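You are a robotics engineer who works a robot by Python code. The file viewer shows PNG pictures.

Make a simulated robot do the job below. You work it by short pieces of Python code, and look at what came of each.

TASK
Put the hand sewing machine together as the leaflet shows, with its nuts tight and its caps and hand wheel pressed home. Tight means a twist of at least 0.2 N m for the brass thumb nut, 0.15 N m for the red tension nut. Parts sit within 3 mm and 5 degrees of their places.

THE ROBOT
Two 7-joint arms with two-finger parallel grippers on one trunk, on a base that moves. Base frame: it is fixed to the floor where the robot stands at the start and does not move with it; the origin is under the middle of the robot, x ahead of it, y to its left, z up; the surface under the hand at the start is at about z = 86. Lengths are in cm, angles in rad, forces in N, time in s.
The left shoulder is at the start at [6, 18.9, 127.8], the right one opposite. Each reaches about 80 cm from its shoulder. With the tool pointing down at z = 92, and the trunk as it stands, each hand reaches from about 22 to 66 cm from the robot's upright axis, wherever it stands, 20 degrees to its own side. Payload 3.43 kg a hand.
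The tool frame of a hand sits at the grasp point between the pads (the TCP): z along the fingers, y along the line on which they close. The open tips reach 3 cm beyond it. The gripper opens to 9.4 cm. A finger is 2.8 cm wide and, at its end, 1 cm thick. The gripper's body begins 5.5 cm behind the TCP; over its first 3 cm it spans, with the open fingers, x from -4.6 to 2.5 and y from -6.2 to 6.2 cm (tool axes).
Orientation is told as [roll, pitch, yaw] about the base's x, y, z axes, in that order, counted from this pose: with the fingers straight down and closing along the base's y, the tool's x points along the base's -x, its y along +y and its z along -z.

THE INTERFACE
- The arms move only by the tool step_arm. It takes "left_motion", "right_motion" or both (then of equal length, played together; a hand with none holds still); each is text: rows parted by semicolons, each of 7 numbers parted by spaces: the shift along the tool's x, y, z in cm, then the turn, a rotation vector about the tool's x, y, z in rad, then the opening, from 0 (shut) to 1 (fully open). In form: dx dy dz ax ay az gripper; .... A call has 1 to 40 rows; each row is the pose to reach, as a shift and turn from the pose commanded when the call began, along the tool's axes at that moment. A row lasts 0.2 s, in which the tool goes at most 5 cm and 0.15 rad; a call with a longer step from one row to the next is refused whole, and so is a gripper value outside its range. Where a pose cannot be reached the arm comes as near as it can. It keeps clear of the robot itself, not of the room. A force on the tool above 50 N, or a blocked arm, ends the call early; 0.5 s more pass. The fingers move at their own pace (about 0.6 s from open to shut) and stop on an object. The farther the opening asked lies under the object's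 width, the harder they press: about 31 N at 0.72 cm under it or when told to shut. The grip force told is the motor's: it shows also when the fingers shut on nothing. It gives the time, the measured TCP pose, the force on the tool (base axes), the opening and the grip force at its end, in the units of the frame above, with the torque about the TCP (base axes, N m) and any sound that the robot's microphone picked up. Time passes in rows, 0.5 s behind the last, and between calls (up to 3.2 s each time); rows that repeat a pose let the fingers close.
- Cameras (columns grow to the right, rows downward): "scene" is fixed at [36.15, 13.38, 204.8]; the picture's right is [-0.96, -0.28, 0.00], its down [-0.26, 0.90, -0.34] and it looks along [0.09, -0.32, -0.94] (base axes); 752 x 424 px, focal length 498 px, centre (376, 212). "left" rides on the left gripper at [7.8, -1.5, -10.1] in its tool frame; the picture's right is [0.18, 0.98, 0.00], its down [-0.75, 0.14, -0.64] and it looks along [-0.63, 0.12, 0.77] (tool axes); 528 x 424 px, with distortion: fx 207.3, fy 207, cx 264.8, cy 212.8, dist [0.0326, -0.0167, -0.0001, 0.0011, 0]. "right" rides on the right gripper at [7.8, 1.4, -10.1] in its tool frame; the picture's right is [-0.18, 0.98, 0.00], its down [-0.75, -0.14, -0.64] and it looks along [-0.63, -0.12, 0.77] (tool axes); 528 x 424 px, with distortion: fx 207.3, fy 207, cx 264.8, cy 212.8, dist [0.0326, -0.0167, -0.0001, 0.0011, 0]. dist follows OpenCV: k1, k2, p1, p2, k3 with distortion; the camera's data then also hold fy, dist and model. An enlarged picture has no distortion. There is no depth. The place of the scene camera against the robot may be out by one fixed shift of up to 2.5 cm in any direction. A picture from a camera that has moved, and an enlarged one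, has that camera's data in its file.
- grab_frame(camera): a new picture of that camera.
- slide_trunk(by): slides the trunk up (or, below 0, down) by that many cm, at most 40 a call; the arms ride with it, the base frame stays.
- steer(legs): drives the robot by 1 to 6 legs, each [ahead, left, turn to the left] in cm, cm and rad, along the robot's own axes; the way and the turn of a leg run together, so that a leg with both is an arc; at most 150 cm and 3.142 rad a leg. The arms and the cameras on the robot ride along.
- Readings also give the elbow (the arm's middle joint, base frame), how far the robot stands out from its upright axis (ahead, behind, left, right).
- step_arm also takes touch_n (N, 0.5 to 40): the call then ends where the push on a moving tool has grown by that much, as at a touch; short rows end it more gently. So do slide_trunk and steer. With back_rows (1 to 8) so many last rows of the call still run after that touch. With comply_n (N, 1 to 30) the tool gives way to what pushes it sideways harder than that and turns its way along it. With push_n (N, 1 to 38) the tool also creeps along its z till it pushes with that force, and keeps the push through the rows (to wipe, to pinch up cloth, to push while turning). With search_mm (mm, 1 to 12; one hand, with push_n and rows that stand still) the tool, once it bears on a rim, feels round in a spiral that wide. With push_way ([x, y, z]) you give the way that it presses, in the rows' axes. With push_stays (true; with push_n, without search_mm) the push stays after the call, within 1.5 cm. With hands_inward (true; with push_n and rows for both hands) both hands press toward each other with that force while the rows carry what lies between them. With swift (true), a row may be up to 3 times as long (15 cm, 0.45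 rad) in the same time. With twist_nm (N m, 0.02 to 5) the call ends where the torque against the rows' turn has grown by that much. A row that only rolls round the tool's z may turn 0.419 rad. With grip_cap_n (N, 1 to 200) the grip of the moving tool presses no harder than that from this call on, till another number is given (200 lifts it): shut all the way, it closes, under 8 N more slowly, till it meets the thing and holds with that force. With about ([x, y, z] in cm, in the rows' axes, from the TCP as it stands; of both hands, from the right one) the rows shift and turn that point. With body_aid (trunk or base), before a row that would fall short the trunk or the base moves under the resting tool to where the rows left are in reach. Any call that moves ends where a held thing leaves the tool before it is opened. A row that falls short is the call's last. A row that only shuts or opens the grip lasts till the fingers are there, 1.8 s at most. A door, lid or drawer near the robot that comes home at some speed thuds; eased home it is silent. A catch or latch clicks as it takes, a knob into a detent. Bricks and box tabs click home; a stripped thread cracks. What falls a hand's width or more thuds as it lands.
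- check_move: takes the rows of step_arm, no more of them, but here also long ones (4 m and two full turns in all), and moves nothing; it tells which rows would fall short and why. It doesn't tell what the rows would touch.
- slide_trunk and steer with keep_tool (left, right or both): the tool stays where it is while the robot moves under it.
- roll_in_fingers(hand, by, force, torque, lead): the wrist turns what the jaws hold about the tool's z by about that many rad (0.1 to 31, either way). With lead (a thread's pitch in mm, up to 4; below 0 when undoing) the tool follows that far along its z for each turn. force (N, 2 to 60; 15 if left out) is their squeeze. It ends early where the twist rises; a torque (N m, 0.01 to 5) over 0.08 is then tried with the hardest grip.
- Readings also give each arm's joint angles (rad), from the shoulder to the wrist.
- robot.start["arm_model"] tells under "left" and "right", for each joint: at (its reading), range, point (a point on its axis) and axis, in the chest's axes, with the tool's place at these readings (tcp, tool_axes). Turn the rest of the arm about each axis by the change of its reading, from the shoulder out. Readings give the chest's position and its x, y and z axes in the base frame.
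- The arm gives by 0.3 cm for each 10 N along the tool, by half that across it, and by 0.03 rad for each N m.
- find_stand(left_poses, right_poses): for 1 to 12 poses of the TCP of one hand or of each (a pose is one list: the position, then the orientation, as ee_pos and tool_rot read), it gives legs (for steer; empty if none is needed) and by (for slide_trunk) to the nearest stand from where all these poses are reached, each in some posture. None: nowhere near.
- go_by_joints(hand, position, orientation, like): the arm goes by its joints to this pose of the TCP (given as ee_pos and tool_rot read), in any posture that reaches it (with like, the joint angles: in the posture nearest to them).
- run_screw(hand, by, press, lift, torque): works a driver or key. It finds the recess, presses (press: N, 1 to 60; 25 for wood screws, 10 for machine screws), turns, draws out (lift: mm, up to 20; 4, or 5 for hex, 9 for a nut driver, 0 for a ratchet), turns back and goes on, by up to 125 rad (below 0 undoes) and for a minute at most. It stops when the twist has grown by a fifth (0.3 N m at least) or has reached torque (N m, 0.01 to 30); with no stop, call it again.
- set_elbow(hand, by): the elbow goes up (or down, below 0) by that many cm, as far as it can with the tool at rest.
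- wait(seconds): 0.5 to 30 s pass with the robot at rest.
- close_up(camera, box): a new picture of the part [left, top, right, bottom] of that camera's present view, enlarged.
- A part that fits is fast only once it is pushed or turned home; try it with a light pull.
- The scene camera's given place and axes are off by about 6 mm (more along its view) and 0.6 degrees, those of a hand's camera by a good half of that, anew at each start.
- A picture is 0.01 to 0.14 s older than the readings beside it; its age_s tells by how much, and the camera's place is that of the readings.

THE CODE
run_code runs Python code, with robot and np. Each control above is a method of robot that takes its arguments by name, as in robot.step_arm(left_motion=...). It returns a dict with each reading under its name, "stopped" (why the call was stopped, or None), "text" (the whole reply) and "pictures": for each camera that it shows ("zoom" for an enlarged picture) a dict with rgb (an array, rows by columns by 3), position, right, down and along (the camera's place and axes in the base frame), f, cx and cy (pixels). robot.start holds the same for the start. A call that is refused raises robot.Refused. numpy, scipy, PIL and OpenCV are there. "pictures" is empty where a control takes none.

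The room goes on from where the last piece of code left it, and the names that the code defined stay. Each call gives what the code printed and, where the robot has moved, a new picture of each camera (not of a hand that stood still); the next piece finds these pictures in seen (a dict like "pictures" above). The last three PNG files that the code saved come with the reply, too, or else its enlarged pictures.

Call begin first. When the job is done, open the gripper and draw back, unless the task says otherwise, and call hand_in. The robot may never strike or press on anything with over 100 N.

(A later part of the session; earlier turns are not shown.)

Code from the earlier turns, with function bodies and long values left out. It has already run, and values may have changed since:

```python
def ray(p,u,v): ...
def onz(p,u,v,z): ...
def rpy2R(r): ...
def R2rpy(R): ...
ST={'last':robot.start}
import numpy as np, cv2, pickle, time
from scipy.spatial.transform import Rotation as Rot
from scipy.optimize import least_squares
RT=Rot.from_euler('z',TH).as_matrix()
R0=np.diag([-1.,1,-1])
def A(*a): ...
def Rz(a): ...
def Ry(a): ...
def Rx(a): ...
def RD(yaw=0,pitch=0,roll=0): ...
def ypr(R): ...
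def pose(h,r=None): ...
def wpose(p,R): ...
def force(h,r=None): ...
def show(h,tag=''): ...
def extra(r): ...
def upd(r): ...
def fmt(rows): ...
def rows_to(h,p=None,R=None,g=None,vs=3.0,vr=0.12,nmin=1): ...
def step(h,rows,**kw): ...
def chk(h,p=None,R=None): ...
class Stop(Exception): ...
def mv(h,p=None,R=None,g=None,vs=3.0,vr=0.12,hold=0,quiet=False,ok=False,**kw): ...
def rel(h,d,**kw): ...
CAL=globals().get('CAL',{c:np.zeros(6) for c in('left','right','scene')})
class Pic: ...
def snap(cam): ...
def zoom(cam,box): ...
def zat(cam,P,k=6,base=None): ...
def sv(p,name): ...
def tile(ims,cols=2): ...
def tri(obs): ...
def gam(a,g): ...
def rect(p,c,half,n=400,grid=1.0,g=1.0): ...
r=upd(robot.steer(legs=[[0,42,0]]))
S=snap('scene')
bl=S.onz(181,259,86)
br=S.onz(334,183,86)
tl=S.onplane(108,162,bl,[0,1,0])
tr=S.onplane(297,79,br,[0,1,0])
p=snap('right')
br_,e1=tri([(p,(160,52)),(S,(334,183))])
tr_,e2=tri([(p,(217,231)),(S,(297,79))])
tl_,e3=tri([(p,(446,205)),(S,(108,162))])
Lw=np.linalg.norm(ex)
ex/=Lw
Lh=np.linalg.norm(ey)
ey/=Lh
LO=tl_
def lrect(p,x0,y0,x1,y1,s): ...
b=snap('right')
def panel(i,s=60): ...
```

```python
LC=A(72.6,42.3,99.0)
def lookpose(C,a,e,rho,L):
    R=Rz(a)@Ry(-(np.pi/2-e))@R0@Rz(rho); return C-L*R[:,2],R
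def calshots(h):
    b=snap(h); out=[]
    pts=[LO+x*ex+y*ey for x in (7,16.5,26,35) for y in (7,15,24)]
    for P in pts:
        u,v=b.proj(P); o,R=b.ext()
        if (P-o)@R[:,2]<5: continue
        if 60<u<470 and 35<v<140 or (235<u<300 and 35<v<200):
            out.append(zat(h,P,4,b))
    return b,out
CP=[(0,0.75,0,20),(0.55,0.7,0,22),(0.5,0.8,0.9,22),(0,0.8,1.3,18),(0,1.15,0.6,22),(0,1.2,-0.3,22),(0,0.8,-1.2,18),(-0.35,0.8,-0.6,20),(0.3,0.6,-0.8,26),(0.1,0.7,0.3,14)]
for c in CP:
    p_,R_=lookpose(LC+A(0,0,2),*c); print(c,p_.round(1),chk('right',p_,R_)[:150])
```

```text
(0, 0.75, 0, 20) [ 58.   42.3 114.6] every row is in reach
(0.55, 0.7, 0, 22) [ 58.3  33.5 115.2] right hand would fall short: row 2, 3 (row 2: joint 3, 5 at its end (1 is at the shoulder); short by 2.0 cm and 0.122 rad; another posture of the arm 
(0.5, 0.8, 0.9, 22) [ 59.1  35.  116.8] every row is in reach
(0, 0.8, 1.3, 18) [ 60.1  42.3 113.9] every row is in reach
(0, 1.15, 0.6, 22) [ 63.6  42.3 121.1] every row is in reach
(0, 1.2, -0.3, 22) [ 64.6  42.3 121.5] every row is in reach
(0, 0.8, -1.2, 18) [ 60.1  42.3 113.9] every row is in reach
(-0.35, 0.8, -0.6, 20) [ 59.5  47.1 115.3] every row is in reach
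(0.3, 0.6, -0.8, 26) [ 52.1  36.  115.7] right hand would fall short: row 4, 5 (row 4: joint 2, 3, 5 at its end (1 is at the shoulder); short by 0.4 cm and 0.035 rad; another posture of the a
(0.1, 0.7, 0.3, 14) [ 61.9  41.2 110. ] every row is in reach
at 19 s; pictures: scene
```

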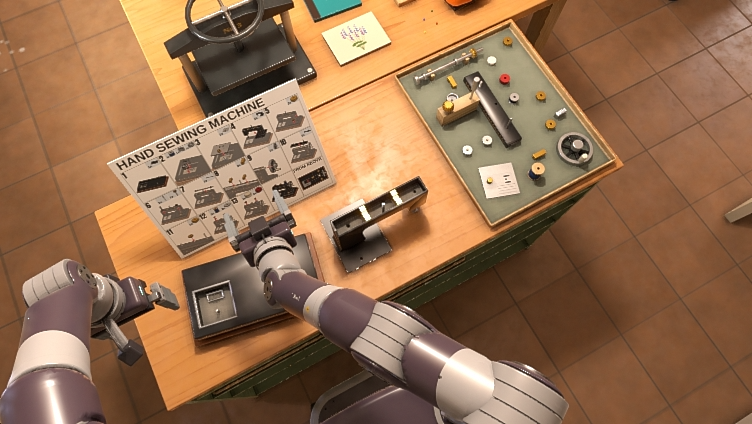

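```python
CP=[(0,0.75,0,20),(0.1,0.7,0.3,14),(0.5,0.8,0.9,22),(0,0.8,1.4,18),(0,1.15,0.6,22),(0,1.25,-0.3,22),(0,0.85,-1.3,18),(-0.35,0.8,-0.6,20),(-0.45,0.7,0.2,22),(0.35,0.9,0,24),(0,0.6,0,24)]
CD={'right':[],'left':[]}
t=time.time()
for c in CP:
    p_,R_=lookpose(LC+A(0,0,2),*c)
    if not chk('right',p_,R_).startswith('every'): print('skip',c); continue
    mv('right',p_,R_,hold=3)
    b,zs=calshots('right'); CD['right'].append((b,zs)); print(len(zs),time.time()-t)
sv(tile([cv2.resize(b.rgb,None,fx=.5,fy=.5) for b,z in CD['right']],4),'a.png')
```

```text
R p [ 57.97  42.3  114.44] ypr [ 0.001 -0.818 -0.002] w 9.4 gf 0.1 F [-0.1  0.1 -0.1] M [ 0.04 -0.01 -0.01] 
6 3.8932981491088867
 R p [ 61.97  41.2  110.16] ypr [-0.349 -0.822  0.341] w 9.4 gf 0.0 F [-0.   0.6  0.1] M [ 0.01 -0.01  0.01] 
7 7.946361780166626
 R p [ 59.14  35.04 116.66] ypr [-0.553 -0.449  0.649] w 9.4 gf 0.1 F [-1.   0.3  0.3] M [ 0.    0.   -0.01] 
7 12.576599597930908
 R p [ 60.17  42.21 114.02] ypr [-1.448 -0.119  0.76 ] w 9.4 gf 0.0 F [-0.5 -0.2  0.6] M [-0.02 -0.02  0.03] 
5 16.95036792755127
 R p [ 63.58  42.31 121.11] ypr [-0.647 -0.345  0.249] w 9.4 gf 0.1 F [-0.1  0.6  0.3] M [-0.01 -0.01 -0.03] 
7 22.29610562324524
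skip (0, 1.25, -0.3, 22)
 R p [ 60.64  42.31 114.43] ypr [ 1.37  -0.176 -0.697] w 9.4 gf 0.2 F [ 0.6 -0.7 -1.1] M [-0.    0.01  0.  ] 
5 27.501909494400024
 R p [ 59.47  47.02 115.46] ypr [ 0.41  -0.62  -0.505] w 9.4 gf 0.0 F [ 0.4 -0.3  0.5] M [-0.01 -0.    0.02] 
7 32.07499670982361
skip (-0.45, 0.7, 0.2, 22)
 R p [ 58.87  37.12 119.62] ypr [ 0.354 -0.668 -0.003] w 9.4 gf 0.0 F [ 0.5  0.5 -0.3] M [ 0.02 -0.02  0.02] 
6 36.28097987174988
 R p [ 52.71  42.34 114.63] ypr [-0.008 -0.97   0.008] w 9.4 gf 0.0 F [-0.   0.4  0.8] M [0.01 0.01 0.  ] 
8 40.82652425765991
at 38 s; pictures: scene, right, a.png
```

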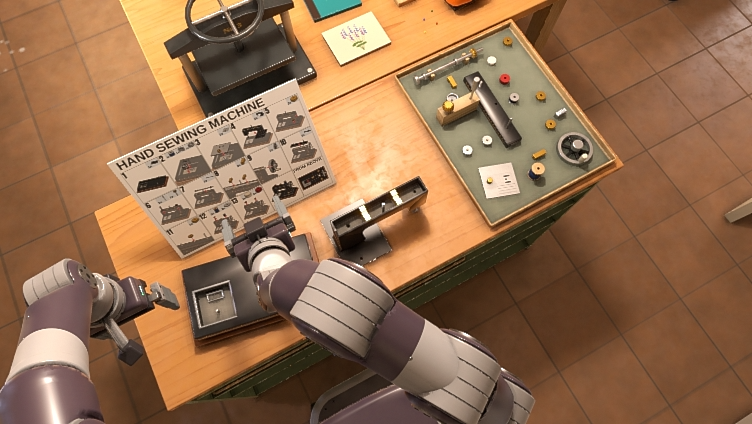

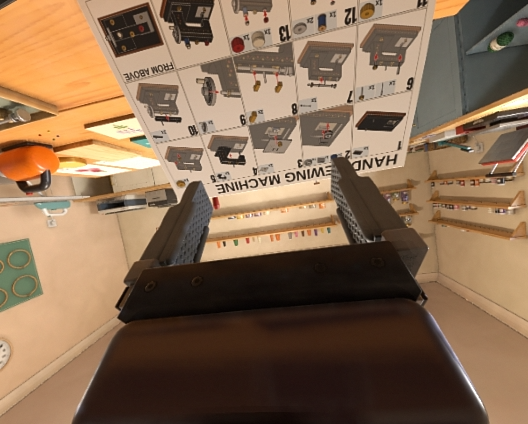

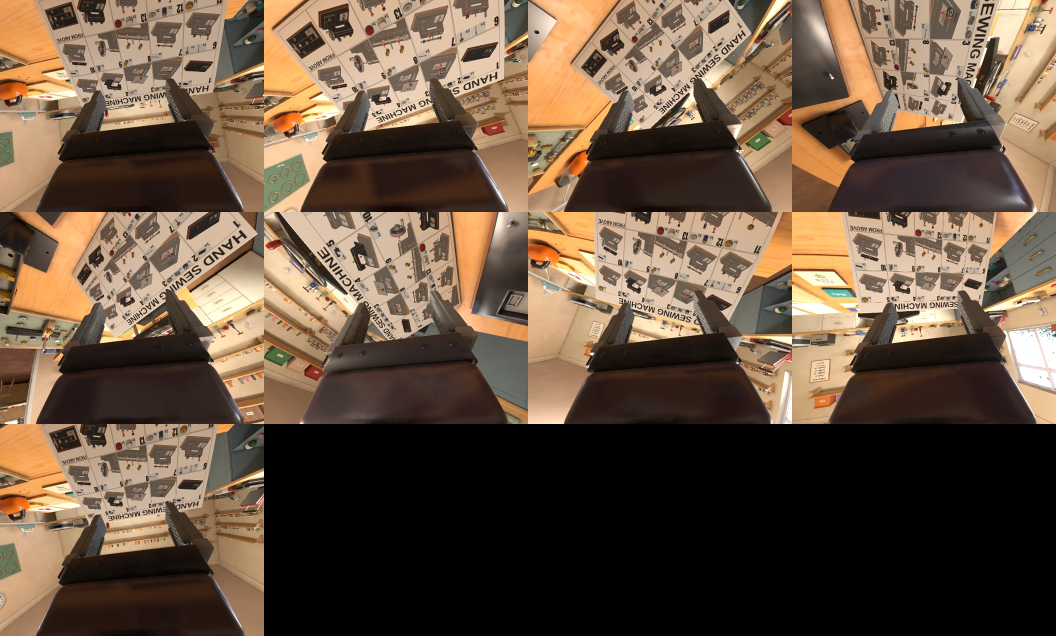

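```python
mv('right',*lookpose(LC+A(0,0,2),0,0.75,0,20),hold=2)
b=snap('right')
def panel(i,s=50,cam='right'):
    c,r_=(i-1)%5,(i-1)//5
    x0=0.8+c*(Lw-1.6)/5-0.4; x1=x0+(Lw-1.6)/5+0.8; y0=3.0+r_*(Lh-5)/3-0.4; y1=y0+(Lh-5)/3+0.8
    uv=b.proj(A([LO+x*ex+y*ey for x in(x0,x1) for y in (y0,y1)]))
    z=zoom(cam,[max(uv[:,0].min(),0),max(uv[:,1].min(),0),min(uv[:,0].max(),528),min(uv[:,1].max(),424)])
    return gam(lrect(z,x0,y0,x1,y1,s),0.8)
PAN={i:panel(i) for i in range(1,16)}
sv(tile([PAN[4],PAN[5],PAN[6],PAN[7]],2),'a.png'); sv(tile([PAN[10],PAN[11],PAN[12],PAN[13]],2),'b.png')
mv('right',[42,10,122],RD(0))
CPL=[(0,0.75,0,20),(-0.1,0.7,-0.3,14),(-0.5,0.8,-0.9,22),(0,0.8,-1.4,18),(0,1.15,-0.6,22),(0,0.85,1.3,18),(0.35,0.8,0.6,20),(-0.35,0.9,0,24),(0,0.6,0,24)]
for c in CPL:
    p_,R_=lookpose(LC+A(0,0,2),*c)
    if not chk('left',p_,R_).startswith('every'): print('skip',c); continue
    mv('left',p_,R_,hold=3,quiet=True)
    b,zs=calshots('left'); CD['left'].append((b,zs))
mv('left',[40,70,122],RD(0))
b=snap('scene'); CD['scene']=[(b,[zat('scene',LO+x*ex+y*ey,6,b) for x in (9,21,33) for y in (8,22)])]
print(len(CD['left']))
```

```text
R p [ 57.85  42.33 114.71] ypr [-0.    -0.82  -0.005] w 9.4 gf 0.1 F [-0.4 -0.1 -0.4] M [-0.03  0.01  0.03] 
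   > right hand out of reach, approached as far as the arm can: row 7 (row 7: joint 5 at its end (1 is at the shoulder); short by 2.9 cm and 0.07 rad)
 R p [ 50.52  27.4  118.02] ypr [-0.001 -0.444 -0.002] w 9.4 gf 0.0 F [0.7 0.4 0.9] M [ 0.02  0.01 -0.01] 
 R p [ 50.52  27.4  118.02] ypr [-0.001 -0.444 -0.002] w 9.4 gf 0.0 F [0.7 0.4 0.9] M [ 0.02  0.01 -0.01] 
Traceback (most recent call last):
  File "code14", line 12, in <module>
    mv('right',[42,10,122],RD(0))
    ~~^^^^^^^^^^^^^^^^^^^^^^^^^^^
Stop: fell short
at 41 s; pictures: scene, right, a.png, b.png
```

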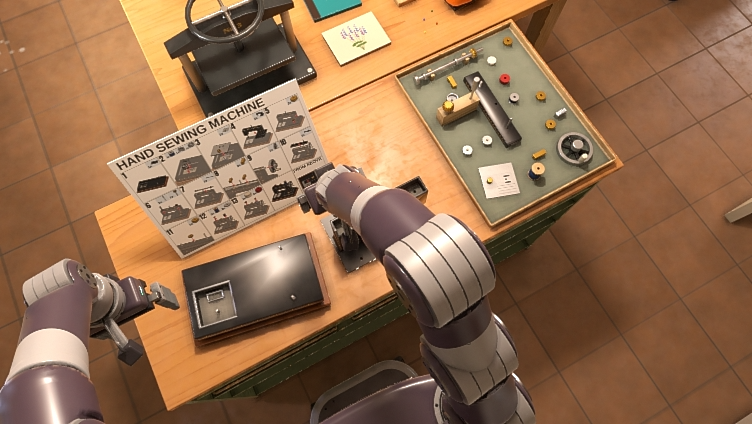

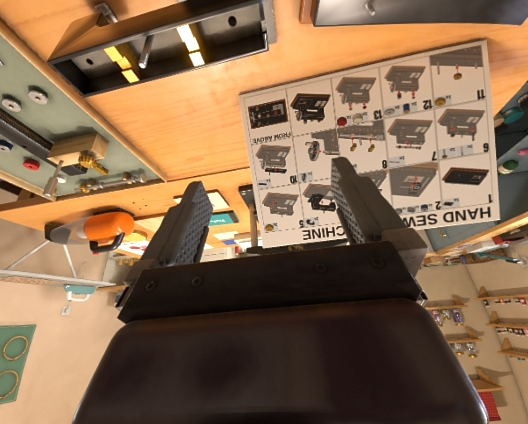

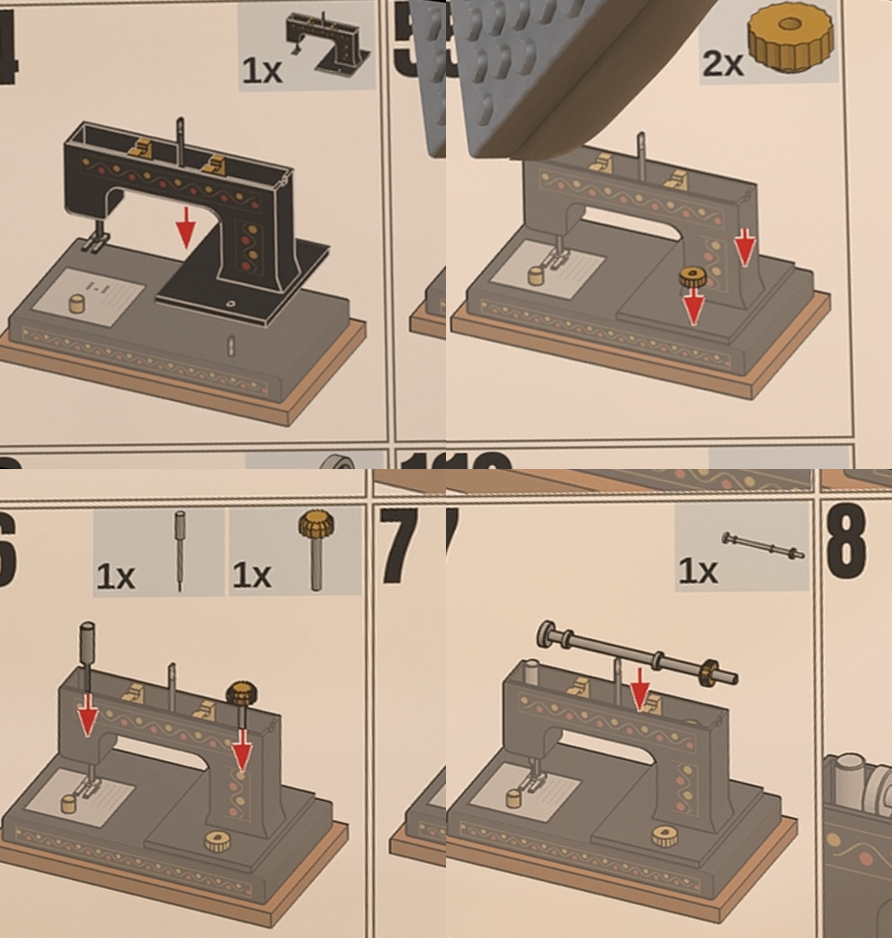

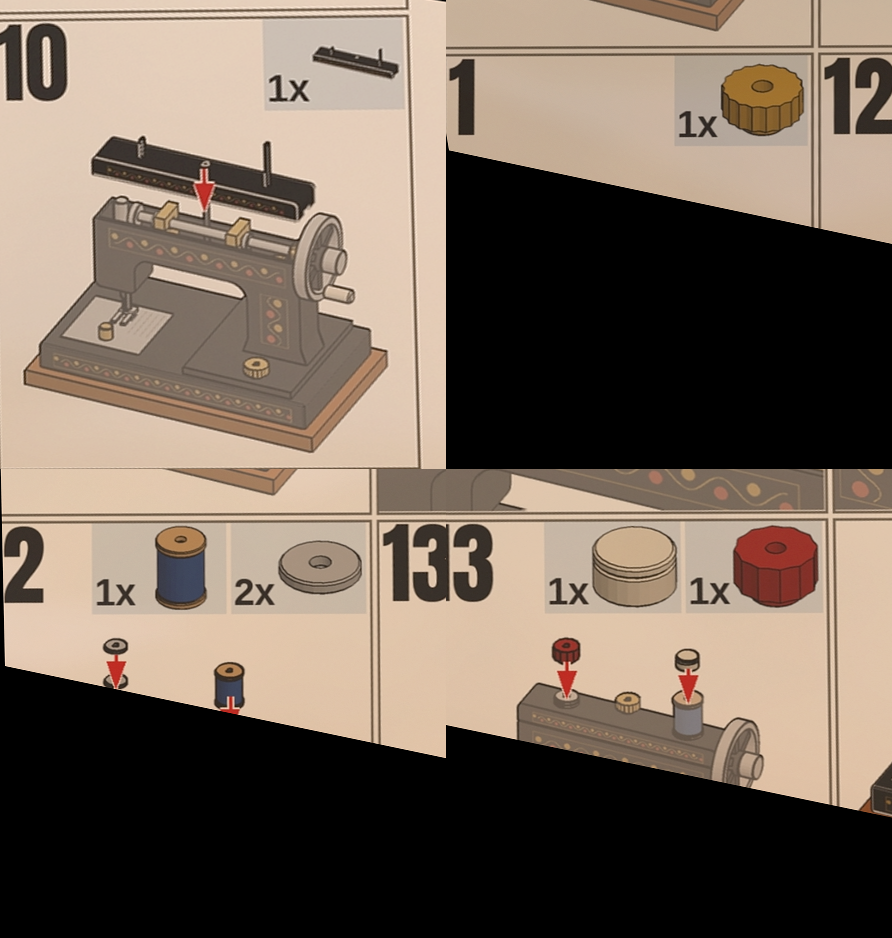

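```python
print(ST['last']['right_joint angles'],ST['last']['left_joint angles'])
def gj(h,p,R,like=None):
    P,O=wpose(p,R); kw={} if like is None else {'like':list(like)}
    r=upd(robot.go_by_joints(hand=h,position=P,orientation=O,**kw)); show(h); print(r[h+'_joint angles']); return r
NORM=[0.1,0.5,0.1,1.75,0,0.75,-0.1]
gj('right',[46,18,122],RD(0),NORM)
```

```text
[-0.122, 0.543, -0.215, 2.157, 2.876, -0.223, -2.77] [0.11, 0.347, 0.052, 1.845, 0.0, 0.897, -0.11]
 R p [ 45.92  17.97 121.94] ypr [ 0.002 -0.001 -0.003] w 9.4 gf 0.0 F [-0.6 -0.5  0.2] M [ 0.01 -0.03  0.01] 
[0.127, 0.546, -0.236, 1.902, -0.002, 0.925, -0.122]
at 45 s; pictures: scene, right
```

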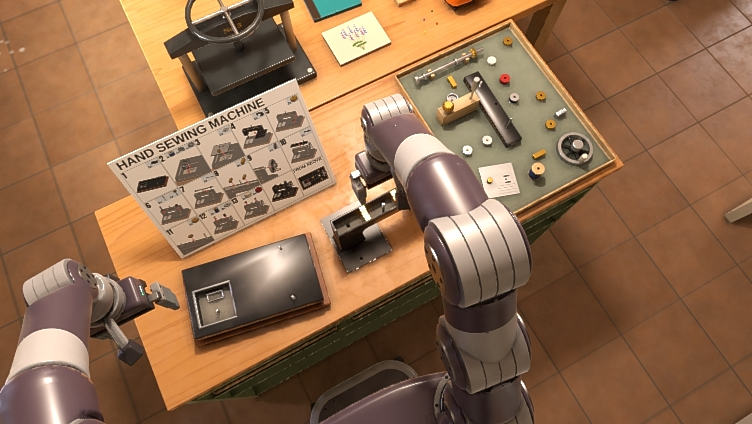

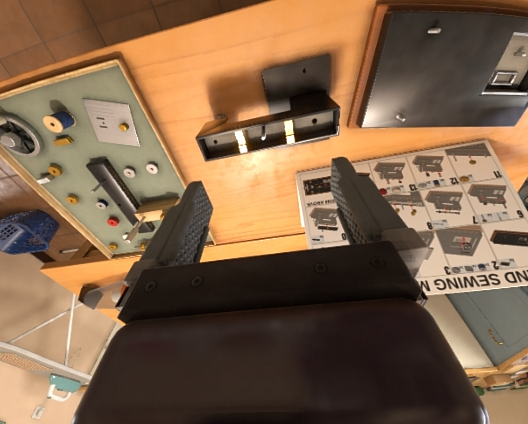

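```python
mv('right',[42,5,122],RD(0))
CPL=[(0,0.75,0,20),(-0.1,0.7,-0.3,14),(-0.5,0.8,-0.9,22),(0,0.8,-1.4,18),(0,1.15,-0.6,22),(0,0.85,1.3,18),(0.35,0.8,0.6,20),(-0.35,0.9,0,24),(0,0.6,0,24)]
for c in CPL:
    p_,R_=lookpose(LC+A(0,0,2),*c)
    if not chk('left',p_,R_).startswith('every'): print('skip',c); continue
    mv('left',p_,R_,hold=3,quiet=True)
    b,zs=calshots('left'); CD['left'].append((b,zs))
print(ST['last']['left_joint angles'])
gj('left',[42,70,122],RD(0),NORM)
b=snap('scene'); CD['scene']=[(b,[zat('scene',LO+x*ex+y*ey,6,b) for x in (9,21,33) for y in (8,22)])]
print(len(CD['left']))
```

```text
R p [ 42.12   5.04 122.15] ypr [ 0.002 -0.001 -0.001] w 9.4 gf 0.0 F [0.3 0.3 0.2] M [-0.01  0.02 -0.05] 
[-0.552, 0.304, 0.71, 1.67, 0.834, -0.611, -0.403]
 L p [ 42.01  70.08 122.26] ypr [-0.004 -0.003 -0.   ] w 9.41 gf 0.0 F [1.1 0.2 0.6] M [0.01 0.11 0.02] 
[0.251, 0.225, 0.26, 1.773, 0.002, 0.88, -0.26]
9
at 69 s; pictures: scene, right, left, 249_zoom.png, 250_zoom.png, 251_zoom.png
```

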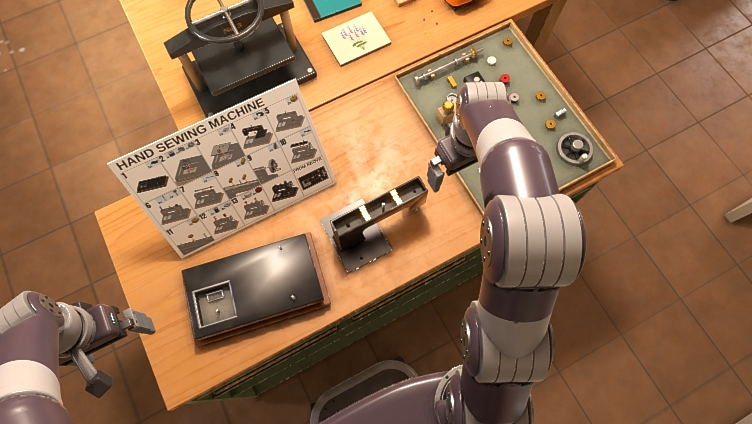

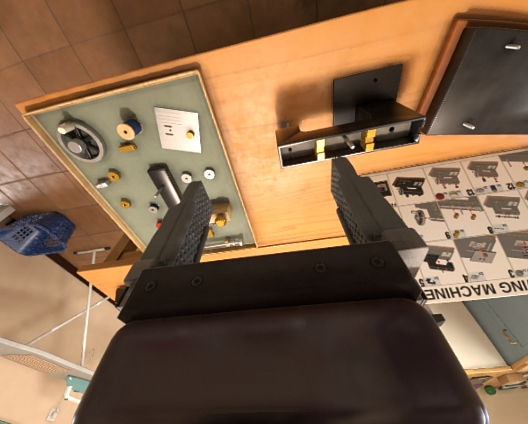

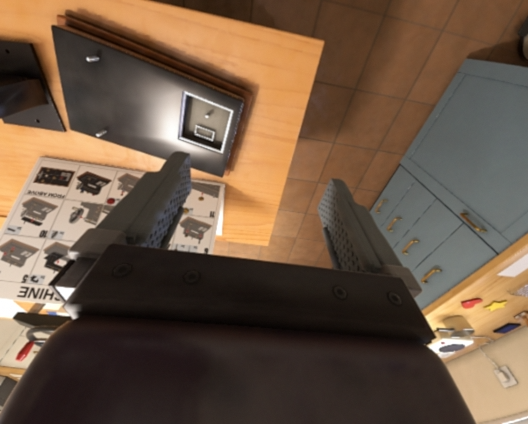

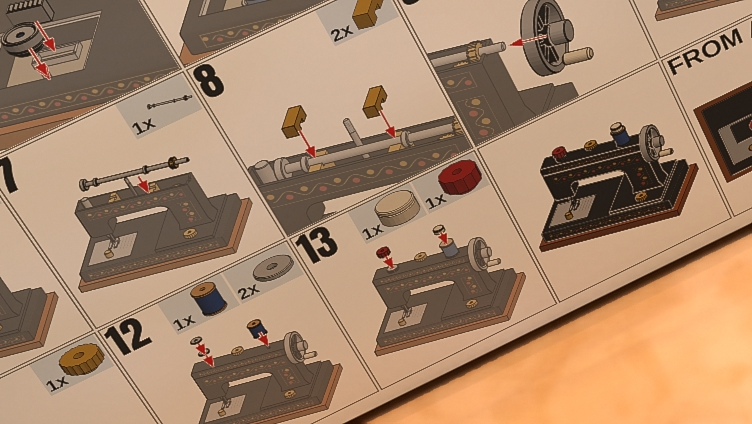

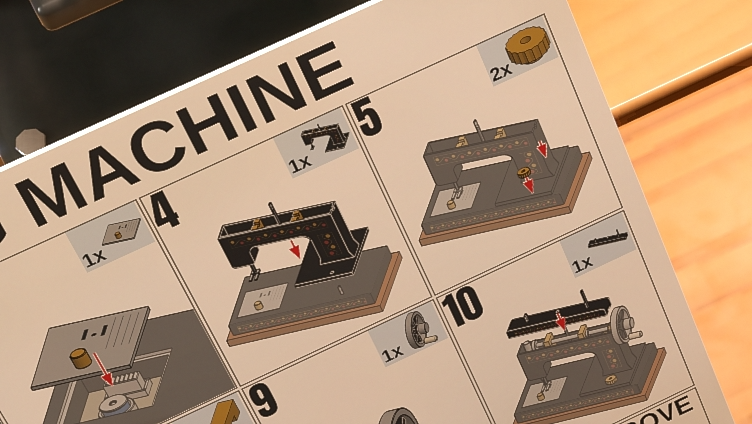

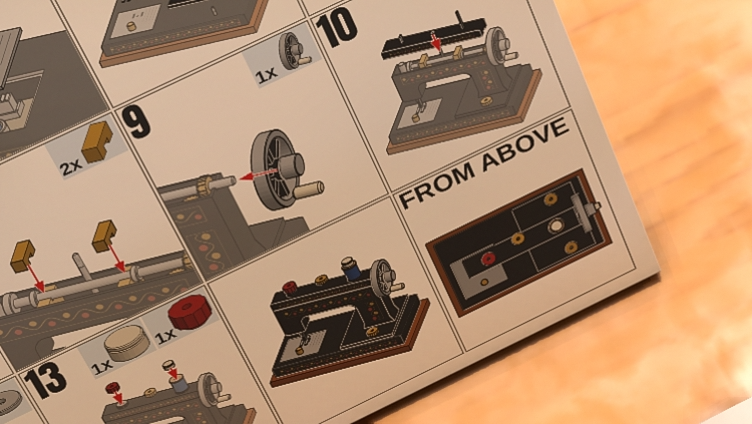

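```python
def nopic(): sv(np.zeros((8,8,3),np.uint8),'n.png')
SC=20
def lrect2(p,PL):
    O,ex_,ey_=PL
    X,Y=np.meshgrid(np.arange(-2,45,1/SC),np.arange(-2,33,1/SC))
    uv=p.proj(O+X[...,None]*ex_+Y[...,None]*ey_).astype(np.float32)
    g=cv2.cvtColor(p.rgb,cv2.COLOR_RGB2GRAY)
    im=cv2.remap(cv2.GaussianBlur(g,(0,0),0.6),uv[...,0],uv[...,1],cv2.INTER_LINEAR)
    H,W=g.shape; m=(uv[...,0]>2)&(uv[...,0]<W-3)&(uv[...,1]>2)&(uv[...,1]<H-3)
    return im,m
def plane_of(x):
    R=Rot.from_rotvec(x[1:4]*A(1,1,0)).as_matrix(); B=np.stack([ex,ey,np.cross(ex,ey)],1); B2=B@R
    return LO+B[:,2]*x[0],B2[:,0],B2[:,1]
def match(PL,srch):
    ref=np.zeros((35*SC,47*SC),np.uint8)
    for z in CD['scene'][0][1]:
        im,m=lrect2(z,PL); ref[m]=im[m]
    mk=np.zeros_like(ref); mk[int(3.5*SC):int(30.5*SC),int(3.5*SC):int(42.5*SC)]=255; mk[cv2.erode((ref>0).astype(np.uint8),np.ones((45,45)))==0]=0
    F=cv2.goodFeaturesToTrack(cv2.GaussianBlur(ref,(0,0),1.5),130,0.03,35,mask=mk,blockSize=15)[:,0].astype(int)
    obs=[]; w=18; views=[(c,i) for c in('right','left','scene') for i in range(len(CD[c]))]
    for vi,(c,i) in enumerate(views):
        done={}
        for z in CD[c][i][1]:
            im,m=lrect2(z,PL)
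            for k,(x,y) in enumerate(F):
                s=srch
                if y-w-s<0 or x-w-s<0 or not m[y-w-4:y+w+5,x-w-4:x+w+5].all(): continue
                cc=cv2.matchTemplate(im[y-w-s:y+w+s+1,x-w-s:x+w+s+1],ref[y-w:y+w+1,x-w:x+w+1],cv2.TM_CCOEFF_NORMED)
                _,mx,_,(a,b_)=cv2.minMaxLoc(cc)
                if mx<0.85 or a in(0,cc.shape[1]-1) or b_ in(0,cc.shape[0]-1): continue
                da=(cc[b_,a-1]-cc[b_,a+1])/(2*(cc[b_,a-1]-2*mx+cc[b_,a+1])); db=(cc[b_-1,a]-cc[b_+1,a])/(2*(cc[b_-1,a]-2*mx+cc[b_+1,a]))
                P=PL[0]+((x+a-s+da)/SC-2)*PL[1]+((y+b_-s+db)/SC-2)*PL[2]
                uv=z.proj(P); n=A((uv[0]-z.cx)/z.f,(uv[1]-z.cy)/z.fy)
                if k not in done or done[k][0]<mx: done[k]=(mx,n)
        for k,(mx,n) in done.items(): obs.append((vi,k,n[0],n[1]))
    return F/SC-2,A(obs),views
from scipy.sparse import lil_matrix
CN=['right','left','scene']
def BA(F,obs,views,x0):
    vi=obs[:,0].astype(int); fk=obs[:,1].astype(int); nv=len(views); nf=len(F)
    P0=A([CD[c][i][1][0].p0 for c,i in views]); R0s=A([CD[c][i][1][0].R0 for c,i in views]); ci=np.array([CN.index(c) for c,i in views])
    sig=np.where(ci[vi]==2,1e-4,3e-4)
    def res(x):
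        cal=x[:18].reshape(3,6); PL=plane_of(x[18:22]); nz=x[22:22+6*nv].reshape(nv,6); f=x[22+6*nv:].reshape(nf,2)
        c=cal[ci]+nz; o=P0+np.einsum('nij,nj->ni',R0s,c[:,:3]); R=R0s@Rot.from_rotvec(c[:,3:]).as_matrix()
        P=PL[0]+f[:,:1]*PL[1]+f[:,1:]*PL[2]; q=np.einsum('ni,nij->nj',P[fk]-o[vi],R[vi])
        e=(q[:,:2]/q[:,2:]-obs[:,2:])/sig[:,None]
        e=e/np.sqrt(np.sqrt(1+(e**2).sum(1,keepdims=True)/4))
        return np.r_[e.ravel(),(nz/A(.03,.03,.03,.0015,.0015,.0015)).ravel(),(cal/A([[.4]*3+[.007]*3]*2+[[1.5]*3+[.015]*3])).ravel(),x[21],(f-F).ravel()/5]
    x=np.r_[x0,np.zeros(6*nv),F.ravel()]
    s=least_squares(res,x,x_scale='jac',max_nfev=25)
    e=s.fun[:2*len(obs)]; print('rms',e.std(),len(obs),np.bincount(vi))
    cov=np.linalg.inv(s.jac.T@s.jac); print('sd',np.sqrt(np.diag(cov))[:12].round(4))
    return s.x
x0=np.zeros(22); t=time.time()
for it,sr in enumerate((36,8)):
    F,obs,views=match(plane_of(x0[18:22]),sr); x=BA(F,obs,views,x0); x0=x[:22]
    for i,c in enumerate(CN): CAL[c]=x[6*i:6*i+6].copy(); print(c,CAL[c].round(4).tolist())
    print(time.time()-t)
print(x[22:22+6*len(views)].reshape(-1,6)*A(1,1,1,100,100,100)); print(plane_of(x0[18:22]))
nopic()
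```

```text
rms 1.446392567495771 1358 [ 78  72  85  71  88   2  83  25  94  68  59  83  23  76  60  89  87  85 130]
sd [0.018 0.041 0.075 0.001 0.001 0.001 0.017 0.04  0.073 0.001 0.001 0.001]
right [-0.1502, -0.1325, -0.6956, -0.0041, -0.0025, -0.0003]
left [0.2968, -0.2352, 0.3096, 0.004, 0.0006, -0.0019]
scene [-0.1232, 0.282, 1.0075, -0.0056, -0.0078, -0.0024]
9.355855941772461
rms 0.43533981776785213 1439 [ 76  69  90  74  90   0  81  77  95  68  55  83  51  79  59  85  89  88 130]
sd [0.018 0.04  0.074 0.001 0.001 0.001 0.016 0.039 0.071 0.001 0.001 0.001]
right [-0.1252, -0.1878, -0.7655, 0.0002, -0.0013, 0.0001]
left [0.3384, -0.2146, 0.2973, 0.0048, 0.0031, -0.001]
scene [-0.0287, 0.1249, 1.0061, -0.0074, -0.0093, -0.0047]
17.236494302749634
[[ 0.052  0.088 -0.021  0.035  0.175 -0.048]
 [ 0.061 -0.108  0.012 -0.016 -0.005 -0.015]
 [-0.021  0.059 -0.035  0.054  0.011  0.005]
 [ 0.049 -0.029 -0.012  0.036  0.109  0.167]
 [ 0.095 -0.031  0.026 -0.044  0.044 -0.094]
 [-0.     0.    -0.    -0.    -0.    -0.   ]
 [-0.074  0.056 -0.049 -0.008 -0.149 -0.035]
 [-0.062  0.032 -0.044 -0.058 -0.187  0.132]
 [-0.101 -0.068  0.119 -0.    -0.002 -0.112]
 [-0.017  0.008 -0.035  0.052 -0.047  0.031]
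 [ 0.036 -0.018  0.003  0.099  0.104  0.141]
 [-0.001  0.056  0.026  0.032 -0.02   0.051]
 [-0.001  0.082  0.036 -0.154 -0.099 -0.173]
 [ 0.064 -0.09   0.013  0.02   0.049 -0.047]
 [-0.012 -0.018  0.028  0.042  0.08   0.071]
 [-0.011 -0.005 -0.1   -0.056 -0.056  0.057]
 [-0.038 -0.049  0.06  -0.089  0.021 -0.167]
 [-0.018  0.031 -0.029  0.076 -0.02   0.032]
 [-0.     0.     0.    -0.007 -0.009 -0.005]]
(array([ 78.913,  63.325, 113.073]), array([ 0.007, -1.   , -0.008]), array([-0.5  ,  0.003, -0.866]))
at 69 s; pictures: n.png
```

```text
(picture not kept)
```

```python
for h in('right','left'):
    o=[]
    for b,zs in CD[h]:
        p_,R_=b.tool[h]; z=zs[0]
        o.append(np.r_[R_.T@(z.p0-p_),Rot.from_matrix(R_.T@z.R0).as_rotvec(),np.abs(z.p0-b.p0).max(),max(np.abs(q.p0-z.p0).max() for q in zs)])
    o=A(o); print(o.round(4)); print(o.mean(0),o.std(0).round(4))
    c=CAL[h]; Rm=Rot.from_rotvec(o.mean(0)[3:6]).as_matrix(); print('true mount',o.mean(0)[:3]+Rm@c[:3],(Rm@Rot.from_rotvec(c[3:]).as_matrix()).T)
r=robot.grab_frame(camera='right'); print(r.keys(), r['text']); print({k:repr(v.tolist()) if hasattr(v,'tolist') else v for k,v in r['pictures']['right'].items() if k!='rgb'})
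print(ST['last']['right_ee_pos'],ST['last']['right_tool_rot'])
nopic()
```

```text
[[  7.837   1.491  -9.977  -0.507  -0.612   1.677   0.      0.   ]
 [  7.838   1.471 -10.095  -0.506  -0.61    1.677   0.      0.   ]
 [  7.841   1.468 -10.066  -0.507  -0.61    1.678   0.      0.   ]
 [  7.815   1.385 -10.032  -0.504  -0.609   1.675   0.      0.   ]
 [  7.846   1.365 -10.095  -0.505  -0.607   1.679   0.      0.   ]
 [  7.753   1.547 -10.1    -0.504  -0.612   1.675   0.      0.   ]
 [  7.723   1.607  -9.912  -0.509  -0.609   1.677   0.      0.   ]
 [  7.806   1.687 -10.138  -0.506  -0.609   1.676   0.      0.   ]
 [  7.869   1.593 -10.285  -0.507  -0.609   1.678   0.      0.   ]]
[  7.814   1.513 -10.078  -0.506  -0.61    1.677   0.      0.   ] [0.045 0.1   0.099 0.002 0.001 0.001 0.    0.   ]
true mount [  8.462   1.507 -10.544] [[-0.186  0.983  0.001]
 [-0.753 -0.142 -0.642]
 [-0.631 -0.12   0.766]]
[[  7.765  -1.448 -10.015  -0.578  -0.479   1.326   0.      0.   ]
 [  7.699  -1.489 -10.09   -0.578  -0.483   1.324   0.      0.   ]
 [  7.786  -1.524 -10.235  -0.58   -0.48    1.323   0.      0.   ]
 [  7.885  -1.427 -10.094  -0.579  -0.481   1.328   0.      0.   ]
 [  7.605  -1.59  -10.186  -0.579  -0.481   1.326   0.      0.   ]
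 [  7.762  -1.359 -10.083  -0.58   -0.485   1.324   0.      0.   ]
 [  7.591  -1.356 -10.076  -0.581  -0.479   1.325   0.      0.   ]
 [  7.755  -1.359 -10.194  -0.581  -0.48    1.327   0.      0.   ]
 [  7.752  -1.382 -10.049  -0.58   -0.483   1.326   0.      0.   ]]
[  7.733  -1.437 -10.114  -0.58   -0.481   1.325   0.      0.   ] [0.086 0.079 0.07  0.001 0.002 0.001 0.    0.   ]
true mount [ 7.77  -1.1   -9.748] [[ 0.187  0.982 -0.002]
 [-0.757  0.143 -0.638]
 [-0.626  0.12   0.77 ]]
dict_keys(['stopped', 'text', 'taken', 'pictures']) taken
{'position': '[28.56, -20.1, 132.33]', 'right': '[0.8323, 0.5543, 0.0008]', 'down': '[0.4243, -0.6379, 0.6427]', 'along': '[0.3568, -0.5345, -0.7661]', 'f': 207.3, 'cx': 264.8, 'cy': 212.8, 'fy': 207.0, 'dist': '[0.0326, -0.0167, -0.0001, 0.0011, 0.0]', 'model': 'radial', 'age_s': 0.02}
[32.98, -26.84, 122.19] [-0.001, -0.002, -0.799]
at 69 s; pictures: n.png
```

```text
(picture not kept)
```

```python
mv('right',[48,22,112],RD(0),hold=2)
FP=A(47,21,86)
L=[]
for d in [0,0,0.05,0.05,0.05,0.05,-0.1,-0.1,0.3,-0.3,1,-1]:
    r=step('right',[[0,d,0,0,0,0,1]]*2)
    z=zoom('right',[200,20,288,91]); L.append((d,pose('right'),z,r['right_joint angles'],RT.T@A(r['chest position'])))
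g0=cv2.cvtColor(L[0][2].rgb,cv2.COLOR_RGB2GRAY).astype(np.float32)
c=0
for d,(p_,R_),z,j,ch in L:
    c+=d; g=cv2.cvtColor(z.rgb,cv2.COLOR_RGB2GRAY).astype(np.float32)
    sh,_=cv2.phaseCorrelate(g0,g)
    print('%.2f'%c,p_.round(2),ypr(R_).round(3),z.p0.round(2),(Rot.from_matrix(L[0][2].R0.T@z.R0).as_rotvec()*1000).round(1),np.round(sh,1),j,ch.round(2))
sv(L[0][2],'a.png')
```

```text
R p [ 47.96  22.21 111.72] ypr [-0.001  0.001  0.003] w 9.4 gf 0.1 F [ 0.4  0.2 -0.1] M [ 0.01 -0.01 -0.01] 
0.00 [ 47.97  22.19 111.73] [-0.001  0.001  0.003] [ 40.04  23.57 121.9 ] [0. 0. 0.] [0. 0.] [0.026, 0.719, -0.077, 1.854, 0.007, 0.646, -0.028] [  0.1   41.89 129.22]
0.00 [ 47.97  22.19 111.73] [-0.001  0.001  0.003] [ 40.04  23.57 121.9 ] [ 0.1  0.  -0.2] [ 0. -0.] [0.026, 0.719, -0.077, 1.854, 0.007, 0.646, -0.028] [  0.1   41.89 129.22]
0.05 [ 47.93  22.17 111.82] [-0.001  0.001  0.003] [ 40.04  23.63 121.95] [-0.1  0.  -0.2] [-0.5  0. ] [0.024, 0.719, -0.077, 1.854, 0.007, 0.646, -0.026] [  0.1   41.89 129.22]
0.10 [ 47.93  22.17 111.82] [-0.001  0.001  0.003] [ 40.04  23.63 121.95] [ 0.   0.  -0.2] [-0.5  0.1] [0.024, 0.719, -0.077, 1.854, 0.007, 0.646, -0.026] [  0.1   41.89 129.22]
0.15 [ 47.81  22.23 111.84] [-0.001  0.001  0.003] [ 40.1  23.8 121.8] [-0.8 -0.4  0. ] [ 0.  -0.3] [0.021, 0.719, -0.077, 1.854, 0.007, 0.646, -0.023] [  0.1   41.89 129.22]
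0.20 [ 47.81  22.23 111.85] [-0.001  0.001  0.003] [ 40.1   23.79 121.8 ] [-0.7 -0.4  0.1] [ 0.  -0.3] [0.021, 0.719, -0.077, 1.854, 0.007, 0.646, -0.023] [  0.1   41.89 129.22]
0.10 [ 47.97  22.23 111.96] [-0.001  0.001  0.003] [ 40.11  23.68 121.94] [-3.2 -0.5  0.2] [ 0. -0.] [0.023, 0.716, -0.077, 1.855, 0.007, 0.646, -0.024] [  0.09  41.9  129.22]
0.00 [ 47.84  22.08 111.84] [-0.001  0.001  0.005] [ 40.08  23.5  121.87] [-1.  -2.4 -0.1] [0.4 0.3] [0.026, 0.717, -0.075, 1.855, 0.007, 0.646, -0.028] [  0.1   41.89 129.22]
0.30 [ 47.84  22.49 111.76] [-0.001  0.001  0.003] [ 40.09  24.07 121.93] [-1.3 -2.2 -1.2] [-0.   0.2] [0.017, 0.717, -0.075, 1.855, 0.007, 0.644, -0.019] [  0.1   41.91 129.22]
0.00 [ 47.86  22.15 111.98] [-0.001 -0.001  0.003] [ 40.16  23.51 122.02] [-3.9 -0.8  0.8] [-0.3  0.1] [0.026, 0.716, -0.075, 1.855, 0.007, 0.648, -0.028] [  0.09  41.9  129.22]
1.00 [ 47.85  23.13 111.89] [-0.001  0.001  0.003] [ 40.12  24.5  121.88] [-3.4 -2.  -0.9] [ 0. -0.] [0.002, 0.716, -0.073, 1.854, 0.005, 0.646, -0.002] [  0.09  41.93 129.22]
0.00 [ 47.81  22.18 111.88] [-0.001  0.001  0.005] [ 40.08  23.61 121.85] [-0.2  0.8  1.5] [ 0. -0.] [0.026, 0.714, -0.07, 1.855, 0.009, 0.644, -0.028] [  0.1   41.87 129.22]
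at 78 s; pictures: scene, right, a.png
```

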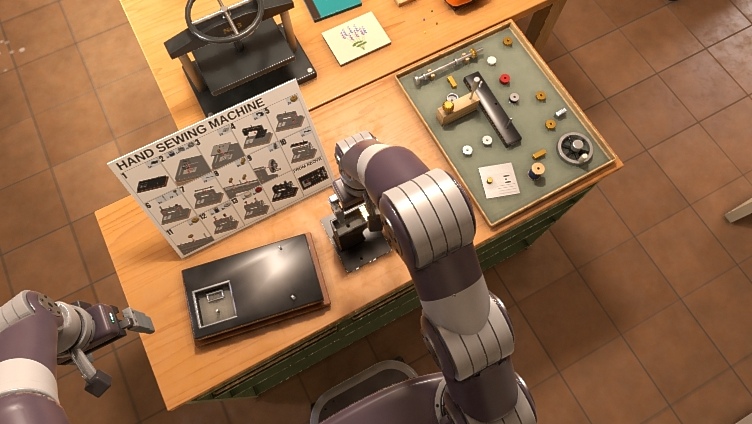

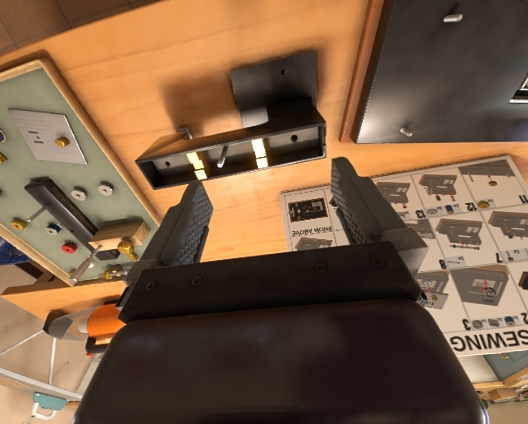

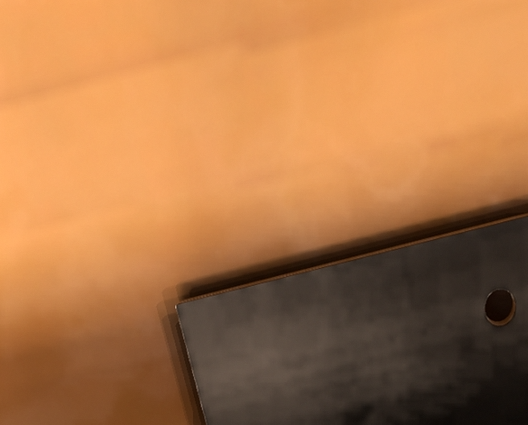

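```python
lib2=r'''
M0={'right':(A(7.78,1.46,-10.09),Rot.from_rotvec([-0.5061,-0.6097,1.6768]).as_matrix()),'left':(A(7.78,-1.46,-10.09),Rot.from_rotvec([-0.5796,-0.4812,1.3253]).as_matrix())}
def fuse(s):
    if s.cam=='scene' or hasattr(s,'raw'): return s
    s.raw=(s.p0,s.R0); m,Rm=M0[s.cam]; pt,Rt=s.tool[s.cam]
    w=Rot.from_matrix(Rt.T@s.R0@Rm.T).as_rotvec()
    if np.linalg.norm(w)>0.02 or np.linalg.norm(pt+Rt@m-s.p0)>0.6:
        print('note: camera and tool readings differ'); Rt=s.R0@Rm.T; s.tp=(s.p0-Rt@m,Rt); return s
    Rt=Rt@Rot.from_rotvec(0.2*w).as_matrix()
    s.p0=0.5*(s.p0+pt+Rt@m); s.R0=Rt@Rm; s.tp=(s.p0-Rt@m,Rt); return s
def snap(cam):
    r=robot.grab_frame(camera=cam); return fuse(Pic(cam,r['pictures'][cam]))
def zoom(cam,box):
    r=robot.close_up(camera=cam,box=[int(round(b)) for b in box]); return fuse(Pic(cam,r['pictures']['zoom']))
def intool(s):
    import copy; q=copy.copy(s); q.p0,q.R0=M0[s.cam]; return q
def nopic(): sv(np.zeros((8,8,3),np.uint8),'n.png')
'''
exec(lib2); open('lib.py','a').write(lib2)
for h in('right','left'):
    print(A([Rot.from_matrix(b.tool[h][1].T@zs[0].R0).as_rotvec() for b,zs in CD[h]]).mean(0).round(4).tolist())
    for b,zs in CD[h]:
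        for z in zs+[b]: fuse(z)
for it,sr in enumerate((14,14)):
    F,obs,views=match(plane_of(x0[18:22]),sr); x=BA(F,obs,views,x0); x0=x[:22]
    for i,c in enumerate(CN): CAL[c]=x[6*i:6*i+6].copy(); print(c,CAL[c].round(4).tolist())
print((x[22:22+6*len(views)].reshape(-1,6)*A(1,1,1,100,100,100)).std(0)); print(plane_of(x0[18:22]))
for h in('right','left'): print(h,M0[h][0]+M0[h][1]@CAL[h][:3])
sv(tile([zoom('right',[160,150,248,221]),zoom('right',[310,140,398,211])]),'a.png')
```

```text
[-0.5061, -0.6097, 1.6768]
[-0.5796, -0.4813, 1.3255]
rms 0.4510380825758793 1498 [ 76  67  88  78  87  65  84  76  93  68  57  82  50  81  57  83  87  89 130]
sd [0.016 0.039 0.072 0.001 0.001 0.001 0.015 0.039 0.07  0.001 0.001 0.001]
right [-0.134, -0.2758, -0.6597, 0.0002, -0.0007, -0.0003]
left [0.335, -0.2459, 0.4149, 0.0049, 0.0036, -0.0014]
scene [-0.1877, 0.0824, 1.5438, -0.0074, -0.0091, -0.0054]
rms 0.38820531650235446 1475 [ 75  66  90  77  87  64  81  73  94  65  54  80  50  81  55  83  85  85 130]
sd [0.016 0.039 0.072 0.001 0.001 0.001 0.015 0.039 0.07  0.001 0.001 0.001]
right [-0.132, -0.2717, -0.6613, 0.0003, -0.0003, -0.0011]
left [0.3292, -0.252, 0.4112, 0.0048, 0.0042, -0.0022]
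scene [-0.2036, 0.115, 1.4893, -0.0069, -0.0088, -0.0061]
[0.029 0.038 0.029 0.09  0.068 0.06 ]
(array([ 78.892,  63.324, 113.085]), array([ 0.007, -1.   , -0.008]), array([-0.5  ,  0.003, -0.866]))
right [  8.427   1.447 -10.422]
left [ 7.771 -1.123 -9.613]
at 78 s; pictures: a.png
```

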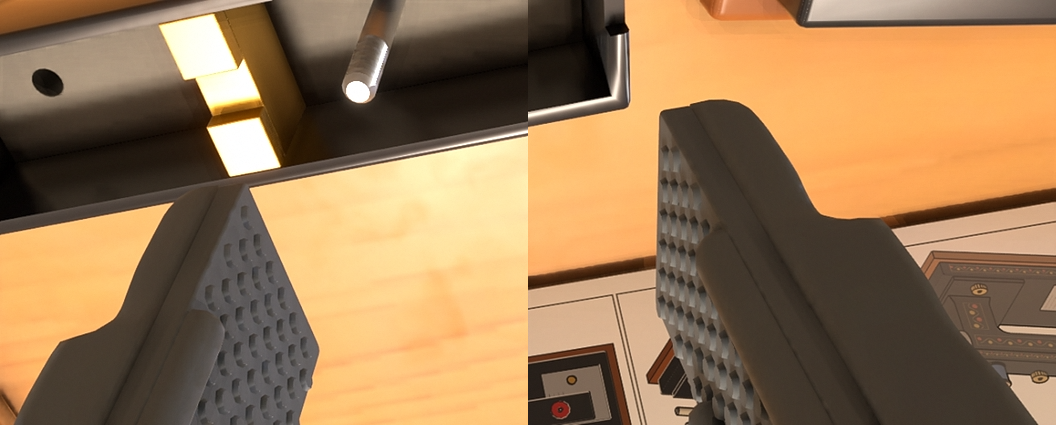

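```python
za=intool(zoom('right',[160,150,248,221])); zb=intool(zoom('right',[310,140,398,211]))
for z,uv,y in((za,(248,185),-4.7),(za,(320,350),-4.7),(zb,(132,112),4.7),(zb,(131,315),4.7)): print(z.onplane(*uv,[0,y,0],[0,1,0]))
mv('right',[48,28,114],RD(0),hold=2)
Rl=RD(-np.pi/2,-1.0)
print(chk('left',[47,48,116],Rl))
```

```text
[ 1.306 -4.7    2.982]
[-1.354 -4.7    2.952]
[1.499 4.7   2.666]
[-1.207  4.7    2.521]
 R p [ 48.14  28.05 113.98] ypr [-0.001  0.001 -0.001] w 9.4 gf 0.1 F [-0.   0.1  0.4] M [0.01 0.01 0.03] 
left hand would fall short: row 8, 9 (row 8: joint 6 at its end (1 is at the shoulder); short by 1.6 cm and 0.122 rad; another posture of the arm reaches the last pose; with body_aid the robot looks for a place from which the rows are in reach)
at 79 s; pictures: scene, right, 282_zoom.png, 283_zoom.png
```

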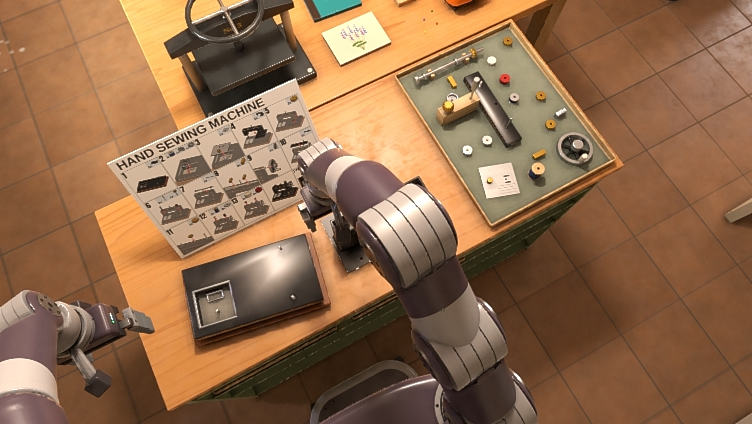

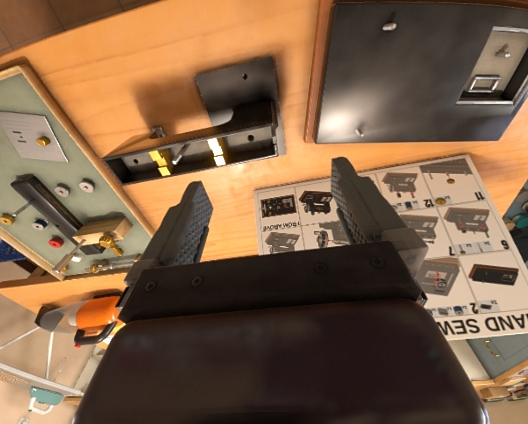

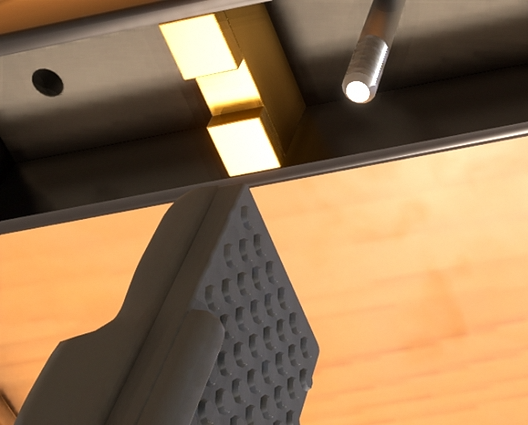

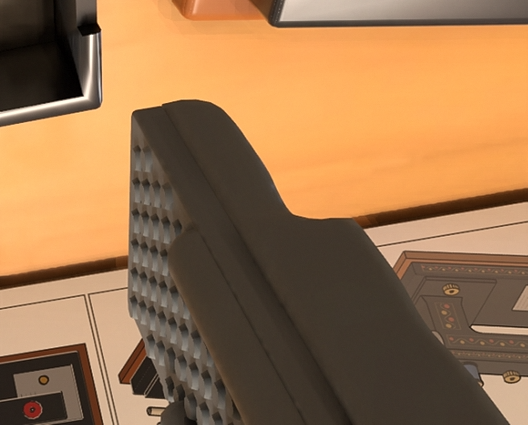

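```python
for uv in((207,100),(290,215),(355,218),(528,420),(165,105),(195,222)): print(uv,zb.onplane(*uv,[1.37,0,0],[1,0,0]))
def survey(h,poses,targets,store):
    for p_,R_ in poses:
        mv(h,p_,R_,hold=2,quiet=True); b=snap(h)
        for n,(P,k) in targets.items():
            u,v=b.proj(P)
            if 15<u<513 and 15<v<250: store.setdefault(n,[]).append(zat(h,P,k,b))
        store.setdefault('base',[]).append(b)
V={}
mv('right',[50,45,112],RD(0),hold=1); b=snap('right')
sv(rect(b,[49,50,90],18,720,grid=2),'a.png')
```

```text
(207, 100) [1.37  5.594 2.896]
(290, 215) [1.37  5.648 0.293]
(355, 218) [1.37  6.175 0.068]
(528, 420) [ 1.37   6.316 -3.025]
(165, 105) [1.37  5.139 2.944]
(195, 222) [1.37  4.781 0.432]
 R p [ 50.02  44.93 111.93] ypr [-0.001  0.001  0.001] w 9.4 gf 0.1 F [-0.3 -0.6  0.8] M [ 0.02 -0.01  0.  ]
at 81 s; pictures: scene, right, a.png
```

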